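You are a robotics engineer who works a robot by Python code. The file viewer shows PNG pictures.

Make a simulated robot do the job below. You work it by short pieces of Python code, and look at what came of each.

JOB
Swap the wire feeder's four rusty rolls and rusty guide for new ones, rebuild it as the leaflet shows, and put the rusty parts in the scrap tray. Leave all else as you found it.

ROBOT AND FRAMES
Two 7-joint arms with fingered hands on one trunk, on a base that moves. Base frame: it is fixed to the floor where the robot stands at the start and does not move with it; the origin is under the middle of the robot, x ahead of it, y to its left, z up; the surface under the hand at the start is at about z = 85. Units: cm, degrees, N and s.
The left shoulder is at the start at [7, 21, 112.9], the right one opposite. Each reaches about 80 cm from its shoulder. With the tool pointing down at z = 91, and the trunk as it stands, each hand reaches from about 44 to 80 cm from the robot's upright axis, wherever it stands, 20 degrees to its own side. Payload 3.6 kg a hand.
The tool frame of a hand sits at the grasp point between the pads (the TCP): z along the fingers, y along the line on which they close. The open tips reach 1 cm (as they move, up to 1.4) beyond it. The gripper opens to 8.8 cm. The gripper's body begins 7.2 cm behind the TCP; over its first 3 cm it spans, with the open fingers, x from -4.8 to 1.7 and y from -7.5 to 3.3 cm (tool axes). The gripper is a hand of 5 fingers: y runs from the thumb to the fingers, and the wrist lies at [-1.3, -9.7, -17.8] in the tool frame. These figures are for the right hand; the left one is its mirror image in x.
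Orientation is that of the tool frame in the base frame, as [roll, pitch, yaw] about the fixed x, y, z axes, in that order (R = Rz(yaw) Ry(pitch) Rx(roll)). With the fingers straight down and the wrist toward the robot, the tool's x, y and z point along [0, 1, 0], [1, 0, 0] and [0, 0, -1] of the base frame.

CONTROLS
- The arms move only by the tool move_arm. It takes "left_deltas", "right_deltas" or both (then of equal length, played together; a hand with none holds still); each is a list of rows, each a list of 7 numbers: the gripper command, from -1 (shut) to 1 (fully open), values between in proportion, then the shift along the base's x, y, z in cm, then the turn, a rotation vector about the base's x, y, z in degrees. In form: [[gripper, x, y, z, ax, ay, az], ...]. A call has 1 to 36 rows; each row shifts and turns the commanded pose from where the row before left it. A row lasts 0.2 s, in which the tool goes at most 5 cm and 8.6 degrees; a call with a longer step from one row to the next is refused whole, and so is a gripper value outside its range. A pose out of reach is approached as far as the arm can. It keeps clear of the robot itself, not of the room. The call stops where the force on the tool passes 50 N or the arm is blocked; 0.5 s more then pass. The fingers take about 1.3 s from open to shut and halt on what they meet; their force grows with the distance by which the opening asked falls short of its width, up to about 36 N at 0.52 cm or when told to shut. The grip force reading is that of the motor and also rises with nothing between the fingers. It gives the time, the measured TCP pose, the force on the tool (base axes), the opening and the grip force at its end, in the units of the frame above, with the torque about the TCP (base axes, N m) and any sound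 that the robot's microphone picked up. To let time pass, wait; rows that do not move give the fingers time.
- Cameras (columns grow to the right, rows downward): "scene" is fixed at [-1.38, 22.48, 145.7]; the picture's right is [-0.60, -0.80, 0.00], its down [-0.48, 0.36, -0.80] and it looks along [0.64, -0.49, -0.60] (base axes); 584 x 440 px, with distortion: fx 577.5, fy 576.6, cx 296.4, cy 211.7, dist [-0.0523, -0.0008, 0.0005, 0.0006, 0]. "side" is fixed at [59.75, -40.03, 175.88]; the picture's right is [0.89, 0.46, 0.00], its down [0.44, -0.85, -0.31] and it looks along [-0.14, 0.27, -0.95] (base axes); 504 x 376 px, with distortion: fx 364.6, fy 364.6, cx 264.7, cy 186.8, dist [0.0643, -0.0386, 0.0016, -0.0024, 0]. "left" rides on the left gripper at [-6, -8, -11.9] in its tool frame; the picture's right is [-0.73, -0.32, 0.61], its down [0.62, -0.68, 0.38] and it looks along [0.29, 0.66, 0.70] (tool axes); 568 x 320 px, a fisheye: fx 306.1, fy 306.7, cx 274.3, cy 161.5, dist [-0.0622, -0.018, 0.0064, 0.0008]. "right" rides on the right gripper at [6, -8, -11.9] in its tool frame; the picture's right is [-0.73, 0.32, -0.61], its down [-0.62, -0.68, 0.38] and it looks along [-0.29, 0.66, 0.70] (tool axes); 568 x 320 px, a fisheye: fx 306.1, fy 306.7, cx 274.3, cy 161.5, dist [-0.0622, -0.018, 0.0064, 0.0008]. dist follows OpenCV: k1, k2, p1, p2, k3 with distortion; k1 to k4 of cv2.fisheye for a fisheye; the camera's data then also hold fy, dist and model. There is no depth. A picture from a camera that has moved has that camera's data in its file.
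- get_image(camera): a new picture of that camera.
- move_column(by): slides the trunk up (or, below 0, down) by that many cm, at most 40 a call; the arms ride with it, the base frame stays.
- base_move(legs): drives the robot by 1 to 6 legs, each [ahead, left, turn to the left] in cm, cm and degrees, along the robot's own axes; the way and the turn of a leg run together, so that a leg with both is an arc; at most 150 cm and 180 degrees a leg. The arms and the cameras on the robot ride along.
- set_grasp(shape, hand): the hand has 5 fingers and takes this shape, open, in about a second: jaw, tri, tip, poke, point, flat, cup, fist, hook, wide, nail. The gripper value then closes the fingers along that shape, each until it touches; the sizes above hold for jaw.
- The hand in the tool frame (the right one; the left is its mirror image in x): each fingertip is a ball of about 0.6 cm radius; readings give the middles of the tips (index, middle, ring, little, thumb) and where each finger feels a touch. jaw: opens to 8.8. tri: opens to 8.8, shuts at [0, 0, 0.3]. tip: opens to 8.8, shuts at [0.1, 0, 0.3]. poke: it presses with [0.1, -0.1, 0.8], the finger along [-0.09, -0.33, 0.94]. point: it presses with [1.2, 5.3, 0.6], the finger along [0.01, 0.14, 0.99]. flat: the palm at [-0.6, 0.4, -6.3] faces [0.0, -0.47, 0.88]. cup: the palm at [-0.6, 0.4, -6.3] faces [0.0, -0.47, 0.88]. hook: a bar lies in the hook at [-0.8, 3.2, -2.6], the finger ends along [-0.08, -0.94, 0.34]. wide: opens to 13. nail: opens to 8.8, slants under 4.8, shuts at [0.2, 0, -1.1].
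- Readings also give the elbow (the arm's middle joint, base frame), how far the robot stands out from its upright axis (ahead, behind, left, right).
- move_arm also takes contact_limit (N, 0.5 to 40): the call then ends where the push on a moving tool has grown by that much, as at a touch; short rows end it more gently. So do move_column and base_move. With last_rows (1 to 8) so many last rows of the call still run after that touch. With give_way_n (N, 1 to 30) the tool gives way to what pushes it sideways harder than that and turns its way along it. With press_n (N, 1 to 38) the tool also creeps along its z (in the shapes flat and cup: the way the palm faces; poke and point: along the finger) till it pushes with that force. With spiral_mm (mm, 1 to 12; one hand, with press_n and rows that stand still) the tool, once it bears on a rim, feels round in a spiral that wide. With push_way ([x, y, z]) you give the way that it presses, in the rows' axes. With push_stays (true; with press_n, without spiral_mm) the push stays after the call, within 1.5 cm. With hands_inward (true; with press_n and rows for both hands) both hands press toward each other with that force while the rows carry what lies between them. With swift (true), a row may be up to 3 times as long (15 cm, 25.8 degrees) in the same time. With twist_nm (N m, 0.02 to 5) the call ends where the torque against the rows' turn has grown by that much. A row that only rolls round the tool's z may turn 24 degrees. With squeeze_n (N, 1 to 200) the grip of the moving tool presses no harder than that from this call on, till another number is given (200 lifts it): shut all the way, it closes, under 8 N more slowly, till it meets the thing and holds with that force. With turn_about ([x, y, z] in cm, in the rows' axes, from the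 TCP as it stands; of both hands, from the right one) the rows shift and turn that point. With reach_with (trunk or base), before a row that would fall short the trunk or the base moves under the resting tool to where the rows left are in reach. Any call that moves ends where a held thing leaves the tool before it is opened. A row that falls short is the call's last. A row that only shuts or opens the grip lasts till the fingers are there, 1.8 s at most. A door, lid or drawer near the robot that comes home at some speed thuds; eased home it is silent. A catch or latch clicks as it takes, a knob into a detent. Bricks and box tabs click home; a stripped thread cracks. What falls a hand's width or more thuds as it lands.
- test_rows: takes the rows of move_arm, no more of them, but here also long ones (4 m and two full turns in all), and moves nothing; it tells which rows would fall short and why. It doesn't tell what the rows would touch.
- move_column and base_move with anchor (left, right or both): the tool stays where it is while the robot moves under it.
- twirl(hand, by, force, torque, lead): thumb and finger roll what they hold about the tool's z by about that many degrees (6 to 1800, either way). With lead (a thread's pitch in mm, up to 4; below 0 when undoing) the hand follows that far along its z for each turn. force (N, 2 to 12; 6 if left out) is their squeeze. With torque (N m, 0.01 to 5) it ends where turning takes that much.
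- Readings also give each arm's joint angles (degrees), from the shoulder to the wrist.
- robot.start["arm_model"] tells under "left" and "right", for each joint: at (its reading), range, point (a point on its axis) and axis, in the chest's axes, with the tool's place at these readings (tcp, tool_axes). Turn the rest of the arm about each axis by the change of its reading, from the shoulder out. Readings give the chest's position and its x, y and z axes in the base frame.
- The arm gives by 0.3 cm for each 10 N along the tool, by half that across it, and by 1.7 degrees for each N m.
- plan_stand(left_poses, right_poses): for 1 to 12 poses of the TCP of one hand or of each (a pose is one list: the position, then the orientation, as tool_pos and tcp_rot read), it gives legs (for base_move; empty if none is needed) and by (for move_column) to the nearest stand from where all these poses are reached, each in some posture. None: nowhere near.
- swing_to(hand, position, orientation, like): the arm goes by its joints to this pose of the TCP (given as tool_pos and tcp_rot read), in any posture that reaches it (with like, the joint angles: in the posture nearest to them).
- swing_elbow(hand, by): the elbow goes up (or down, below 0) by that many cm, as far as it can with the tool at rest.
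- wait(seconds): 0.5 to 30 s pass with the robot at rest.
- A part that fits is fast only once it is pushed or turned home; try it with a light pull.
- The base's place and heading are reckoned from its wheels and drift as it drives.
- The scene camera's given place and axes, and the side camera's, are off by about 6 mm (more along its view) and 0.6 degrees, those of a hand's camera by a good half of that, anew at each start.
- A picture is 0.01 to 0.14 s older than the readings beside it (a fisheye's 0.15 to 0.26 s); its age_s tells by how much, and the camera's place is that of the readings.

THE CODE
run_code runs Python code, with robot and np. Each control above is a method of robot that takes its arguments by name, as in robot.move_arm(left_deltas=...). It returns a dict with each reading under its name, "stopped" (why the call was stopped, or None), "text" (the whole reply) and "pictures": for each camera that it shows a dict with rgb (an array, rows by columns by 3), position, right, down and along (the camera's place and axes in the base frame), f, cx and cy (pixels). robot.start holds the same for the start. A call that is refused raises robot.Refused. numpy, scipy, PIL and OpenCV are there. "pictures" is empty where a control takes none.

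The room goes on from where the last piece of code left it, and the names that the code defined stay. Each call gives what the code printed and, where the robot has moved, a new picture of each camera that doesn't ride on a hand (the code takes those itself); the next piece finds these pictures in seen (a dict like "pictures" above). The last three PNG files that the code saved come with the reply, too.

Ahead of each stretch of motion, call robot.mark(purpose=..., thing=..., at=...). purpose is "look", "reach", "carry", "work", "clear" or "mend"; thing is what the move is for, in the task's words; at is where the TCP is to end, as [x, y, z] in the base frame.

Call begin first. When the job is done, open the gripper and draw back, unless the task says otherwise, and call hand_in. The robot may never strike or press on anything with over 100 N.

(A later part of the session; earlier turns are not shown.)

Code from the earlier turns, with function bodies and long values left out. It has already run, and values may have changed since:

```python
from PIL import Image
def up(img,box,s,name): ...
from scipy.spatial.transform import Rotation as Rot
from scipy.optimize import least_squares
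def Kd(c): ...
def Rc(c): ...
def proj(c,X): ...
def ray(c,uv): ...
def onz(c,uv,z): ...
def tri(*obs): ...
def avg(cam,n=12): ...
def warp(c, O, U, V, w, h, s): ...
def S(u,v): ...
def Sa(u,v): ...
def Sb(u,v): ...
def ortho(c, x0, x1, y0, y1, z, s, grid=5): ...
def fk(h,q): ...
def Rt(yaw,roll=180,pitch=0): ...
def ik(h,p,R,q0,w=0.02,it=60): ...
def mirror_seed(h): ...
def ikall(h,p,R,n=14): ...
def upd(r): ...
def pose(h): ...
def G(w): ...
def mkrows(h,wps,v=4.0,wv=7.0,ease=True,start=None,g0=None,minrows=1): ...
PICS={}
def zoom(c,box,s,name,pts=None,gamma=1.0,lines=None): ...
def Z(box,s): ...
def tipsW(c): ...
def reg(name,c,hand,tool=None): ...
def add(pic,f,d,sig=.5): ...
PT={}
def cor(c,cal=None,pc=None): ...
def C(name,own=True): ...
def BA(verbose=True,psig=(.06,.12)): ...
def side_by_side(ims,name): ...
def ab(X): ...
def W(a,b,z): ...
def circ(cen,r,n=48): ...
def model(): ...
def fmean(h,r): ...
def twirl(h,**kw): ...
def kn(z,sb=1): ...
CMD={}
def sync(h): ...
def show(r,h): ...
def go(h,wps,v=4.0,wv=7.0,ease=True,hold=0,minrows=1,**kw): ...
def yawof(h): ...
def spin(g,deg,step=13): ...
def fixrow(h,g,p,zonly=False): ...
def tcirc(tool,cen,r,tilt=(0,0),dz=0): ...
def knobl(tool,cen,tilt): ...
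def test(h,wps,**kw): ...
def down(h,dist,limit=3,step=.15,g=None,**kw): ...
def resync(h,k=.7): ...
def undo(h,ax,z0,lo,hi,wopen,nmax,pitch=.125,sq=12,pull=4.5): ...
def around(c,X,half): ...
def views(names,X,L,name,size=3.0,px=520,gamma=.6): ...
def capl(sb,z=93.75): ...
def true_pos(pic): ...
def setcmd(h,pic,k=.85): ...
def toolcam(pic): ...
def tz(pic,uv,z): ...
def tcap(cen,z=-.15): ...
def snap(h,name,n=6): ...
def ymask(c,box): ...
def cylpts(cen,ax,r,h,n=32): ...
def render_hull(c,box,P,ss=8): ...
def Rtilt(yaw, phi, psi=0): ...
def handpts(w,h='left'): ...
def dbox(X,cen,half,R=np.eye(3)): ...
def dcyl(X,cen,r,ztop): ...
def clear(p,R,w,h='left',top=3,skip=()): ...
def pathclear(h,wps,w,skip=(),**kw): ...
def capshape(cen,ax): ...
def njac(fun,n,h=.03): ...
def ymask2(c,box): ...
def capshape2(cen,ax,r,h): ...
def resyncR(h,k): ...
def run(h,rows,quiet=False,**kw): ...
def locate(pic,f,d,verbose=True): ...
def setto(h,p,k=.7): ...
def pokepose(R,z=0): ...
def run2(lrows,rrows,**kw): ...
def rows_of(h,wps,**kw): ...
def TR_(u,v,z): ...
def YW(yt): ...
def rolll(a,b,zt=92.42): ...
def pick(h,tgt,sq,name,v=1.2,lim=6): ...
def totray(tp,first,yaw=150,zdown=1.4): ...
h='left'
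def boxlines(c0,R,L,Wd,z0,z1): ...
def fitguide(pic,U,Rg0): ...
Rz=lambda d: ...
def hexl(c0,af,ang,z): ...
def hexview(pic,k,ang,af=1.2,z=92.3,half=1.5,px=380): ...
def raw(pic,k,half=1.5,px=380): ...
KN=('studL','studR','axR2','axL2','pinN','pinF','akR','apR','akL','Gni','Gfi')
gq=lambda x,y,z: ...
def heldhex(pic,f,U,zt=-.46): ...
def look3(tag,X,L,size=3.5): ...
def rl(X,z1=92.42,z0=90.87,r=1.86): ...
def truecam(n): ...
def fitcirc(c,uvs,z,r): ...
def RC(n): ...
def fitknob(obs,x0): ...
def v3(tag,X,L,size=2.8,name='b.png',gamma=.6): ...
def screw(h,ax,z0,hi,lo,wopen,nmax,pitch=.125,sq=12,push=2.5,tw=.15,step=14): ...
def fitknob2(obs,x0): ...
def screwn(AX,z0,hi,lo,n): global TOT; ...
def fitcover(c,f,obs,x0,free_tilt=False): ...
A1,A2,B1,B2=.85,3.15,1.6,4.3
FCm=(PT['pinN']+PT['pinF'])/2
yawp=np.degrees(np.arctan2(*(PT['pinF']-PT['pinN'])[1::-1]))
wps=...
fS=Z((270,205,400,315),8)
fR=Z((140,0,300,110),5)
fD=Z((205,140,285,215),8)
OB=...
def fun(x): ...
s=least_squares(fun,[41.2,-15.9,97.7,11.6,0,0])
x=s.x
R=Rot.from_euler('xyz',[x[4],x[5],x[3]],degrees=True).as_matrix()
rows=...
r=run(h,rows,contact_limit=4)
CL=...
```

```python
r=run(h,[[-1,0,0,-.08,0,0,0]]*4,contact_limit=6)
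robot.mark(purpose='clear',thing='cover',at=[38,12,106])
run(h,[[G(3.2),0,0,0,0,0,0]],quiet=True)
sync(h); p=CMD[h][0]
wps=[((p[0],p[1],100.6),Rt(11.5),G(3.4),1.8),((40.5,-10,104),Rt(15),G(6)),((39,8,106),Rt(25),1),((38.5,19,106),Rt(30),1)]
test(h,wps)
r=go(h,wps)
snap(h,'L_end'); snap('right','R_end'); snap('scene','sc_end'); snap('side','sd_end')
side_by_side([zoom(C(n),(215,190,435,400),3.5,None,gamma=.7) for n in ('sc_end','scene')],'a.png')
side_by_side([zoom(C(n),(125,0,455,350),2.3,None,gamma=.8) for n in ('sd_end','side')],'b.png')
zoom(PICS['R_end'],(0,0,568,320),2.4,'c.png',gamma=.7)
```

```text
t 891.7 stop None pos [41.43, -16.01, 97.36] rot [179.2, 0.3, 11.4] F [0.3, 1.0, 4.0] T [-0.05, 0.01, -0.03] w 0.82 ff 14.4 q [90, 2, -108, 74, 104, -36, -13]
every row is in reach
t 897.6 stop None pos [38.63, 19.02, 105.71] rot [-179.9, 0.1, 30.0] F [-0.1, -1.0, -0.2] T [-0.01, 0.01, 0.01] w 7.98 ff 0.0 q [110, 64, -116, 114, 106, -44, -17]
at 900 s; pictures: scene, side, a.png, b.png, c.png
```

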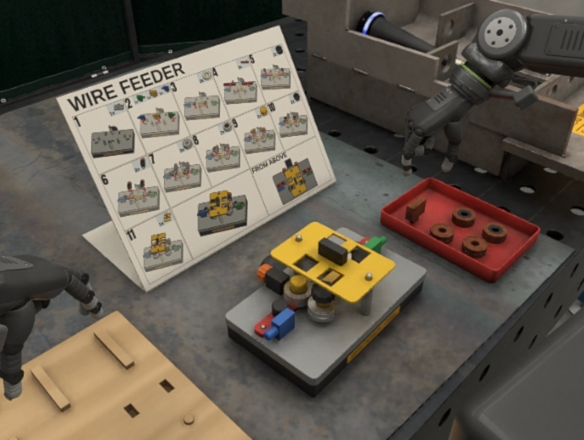

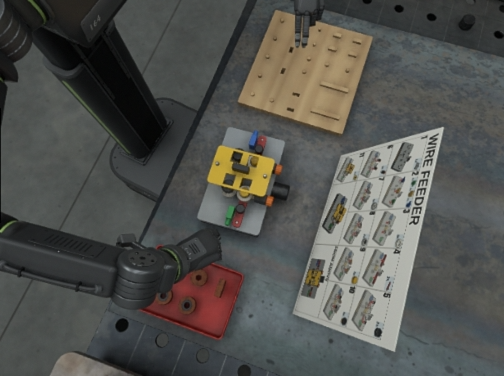

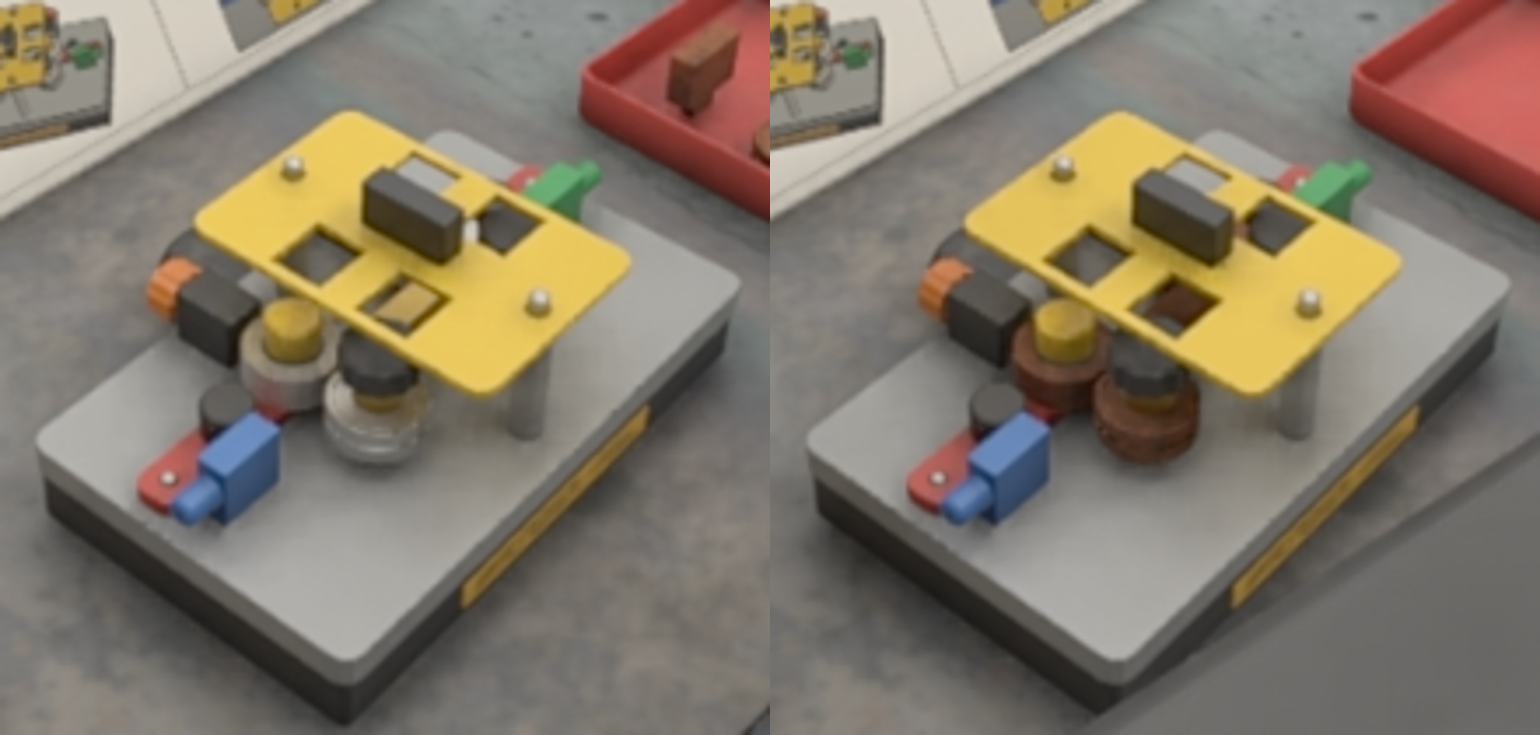

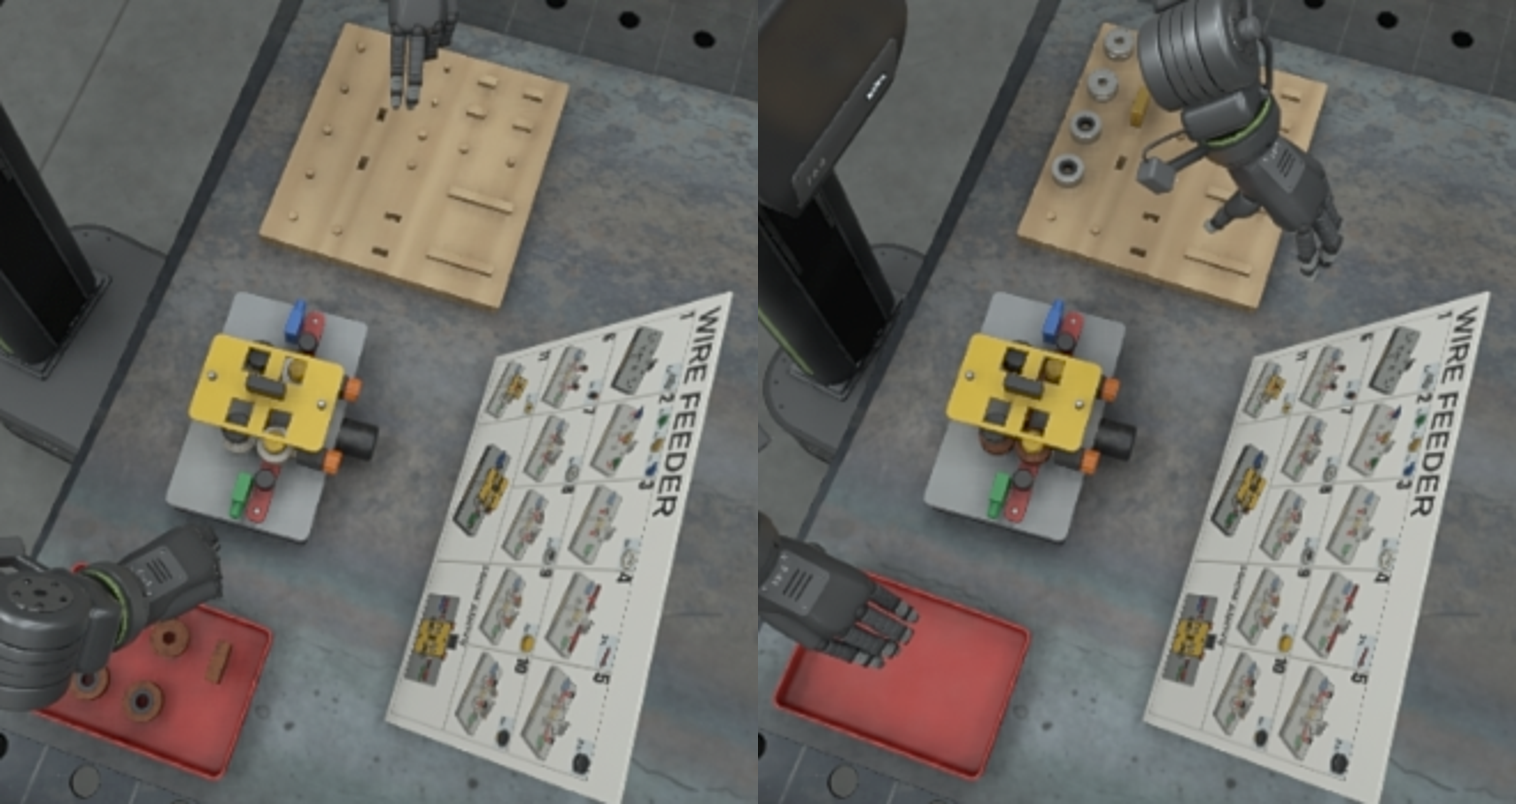

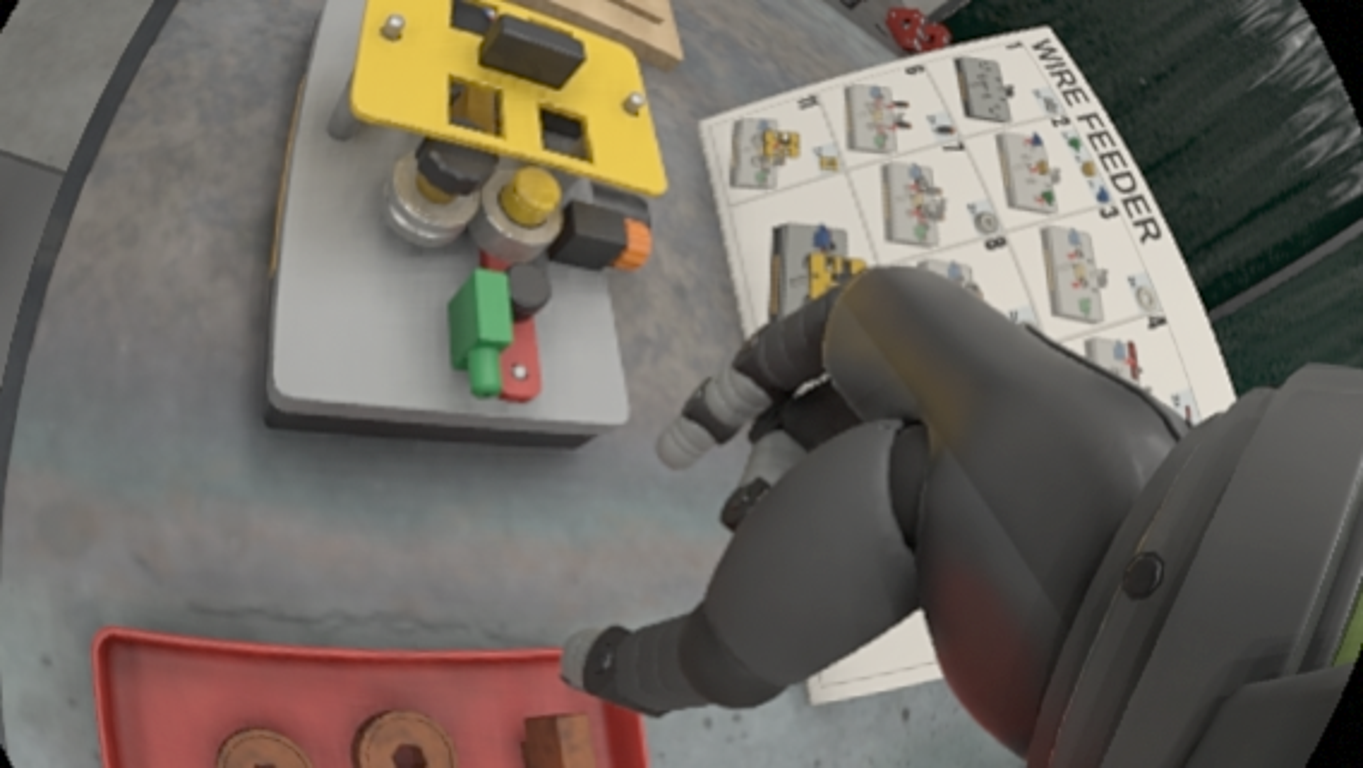

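```python
h='right'; sync(h); robot.mark(purpose='clear',thing='wire feeder',at=[37,-38,107])
wps=[((37,-38,107),Rt(145),1)]
test(h,wps); r=go(h,wps,v=2.0)
snap('scene','sc_fin'); snap('side','sd_fin')
zoom(PICS['sc_fin'],(0,0,584,440),2.2,'a.png',gamma=.85)
d=np.abs(PICS['sc_fin']['rgb'].astype(float)-PICS['scene']['rgb'].astype(float)).max(2)
Image.fromarray(np.clip(d*3,0,255).astype(np.uint8)).resize((1168,880)).save('b.png')
```

```text
every row is in reach
t 902.0 stop None pos [37.19, -38.21, 106.78] rot [179.9, 0.1, 145.2] F [-0.1, 0.9, -0.4] T [0.02, 0.0, 0.01] w 8.28 ff 0.1 q [94, 85, -95, 100, 116, -62, -48]
at 903 s; pictures: scene, side, a.png, b.png
```

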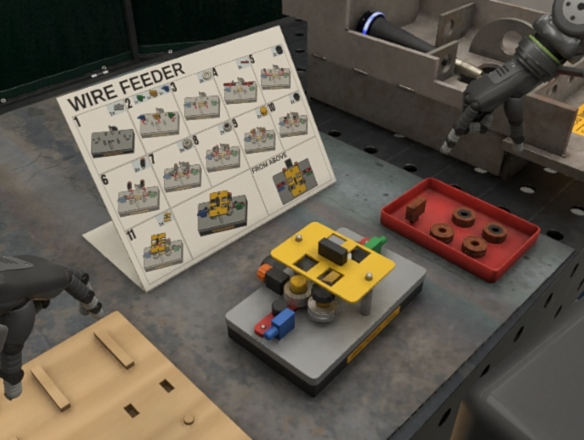

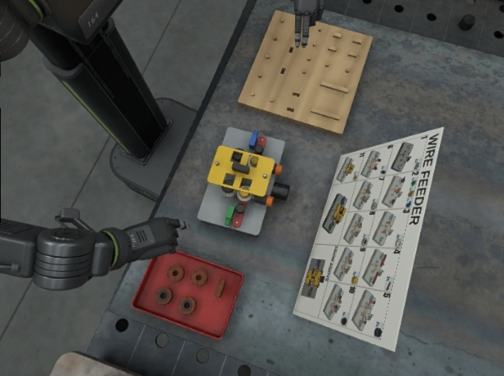

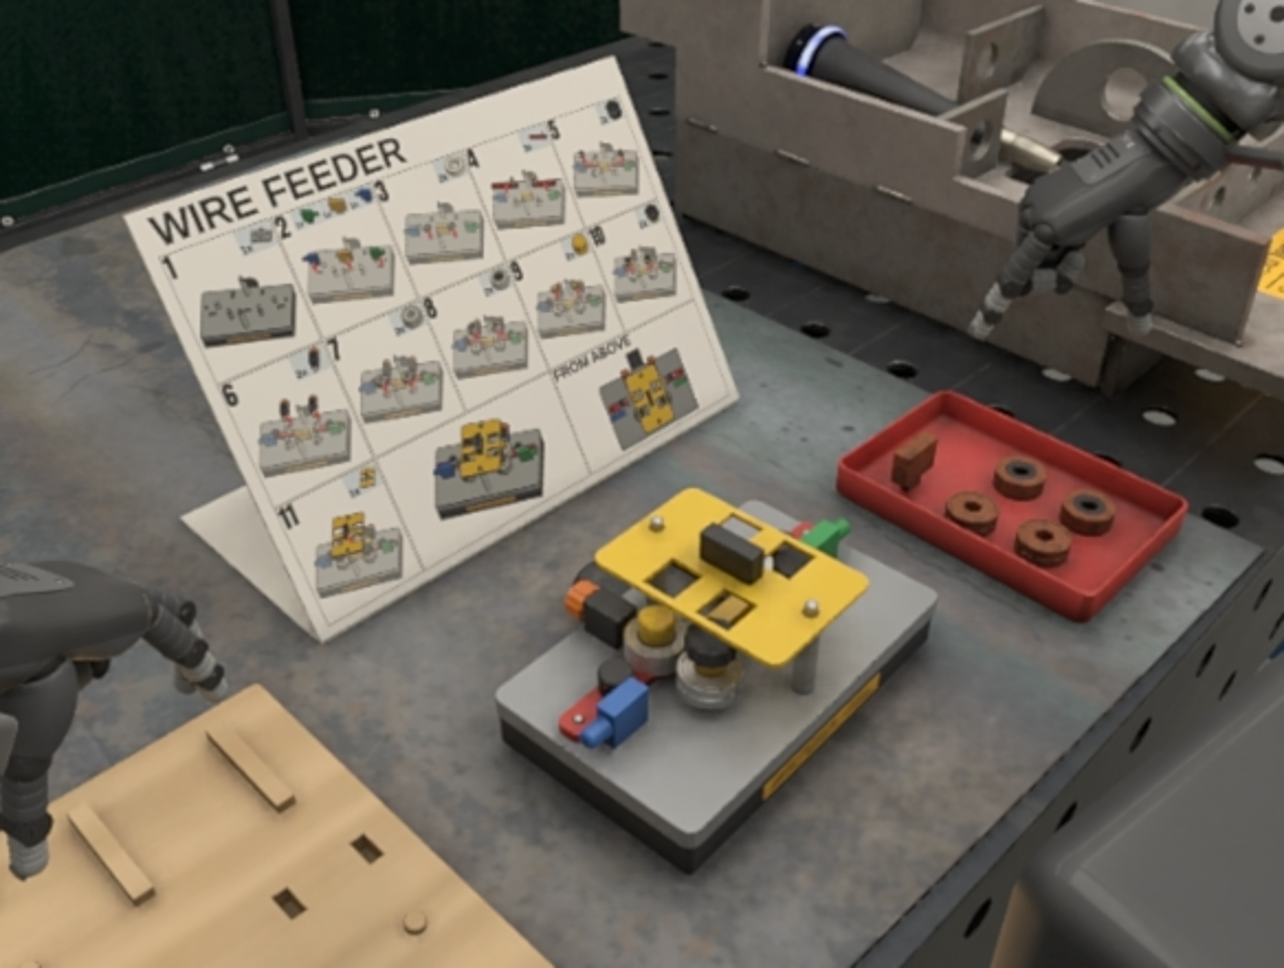

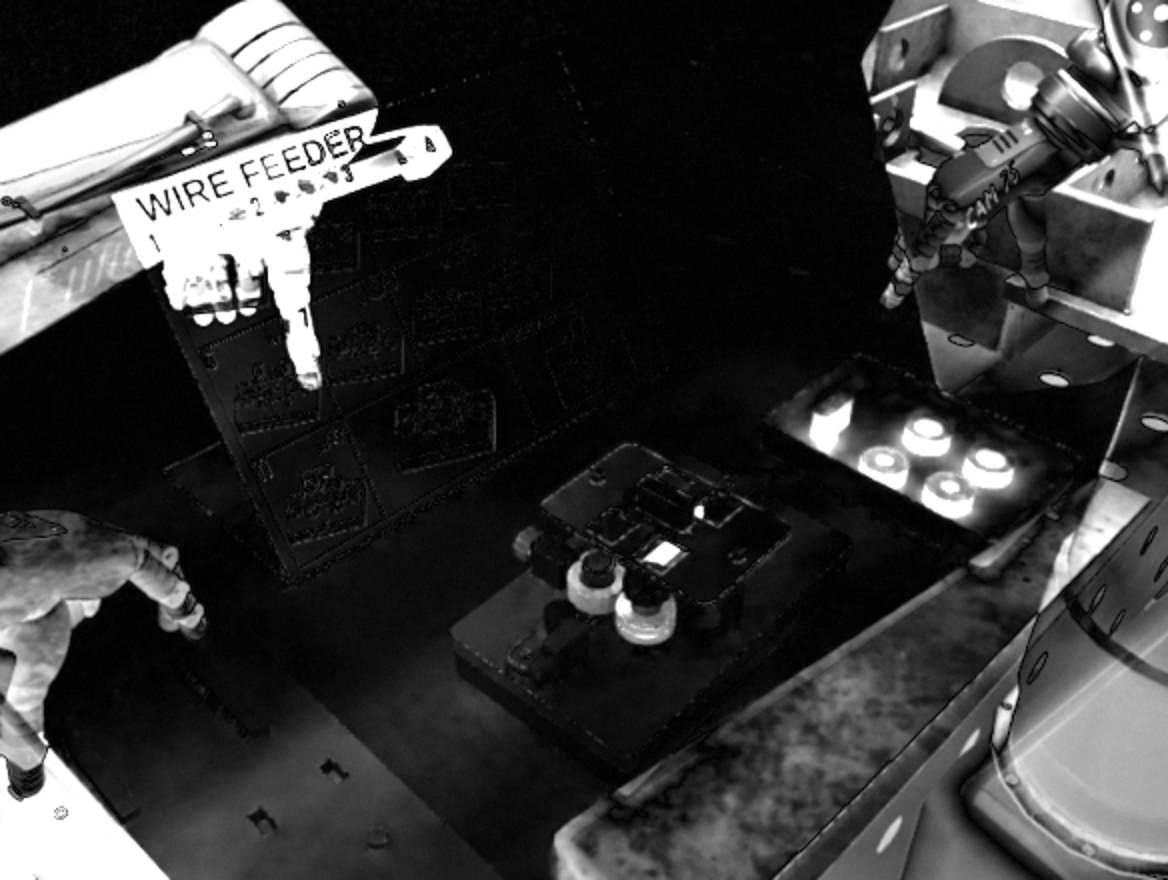

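Request:
hand_in()

```text
Handed in.
```

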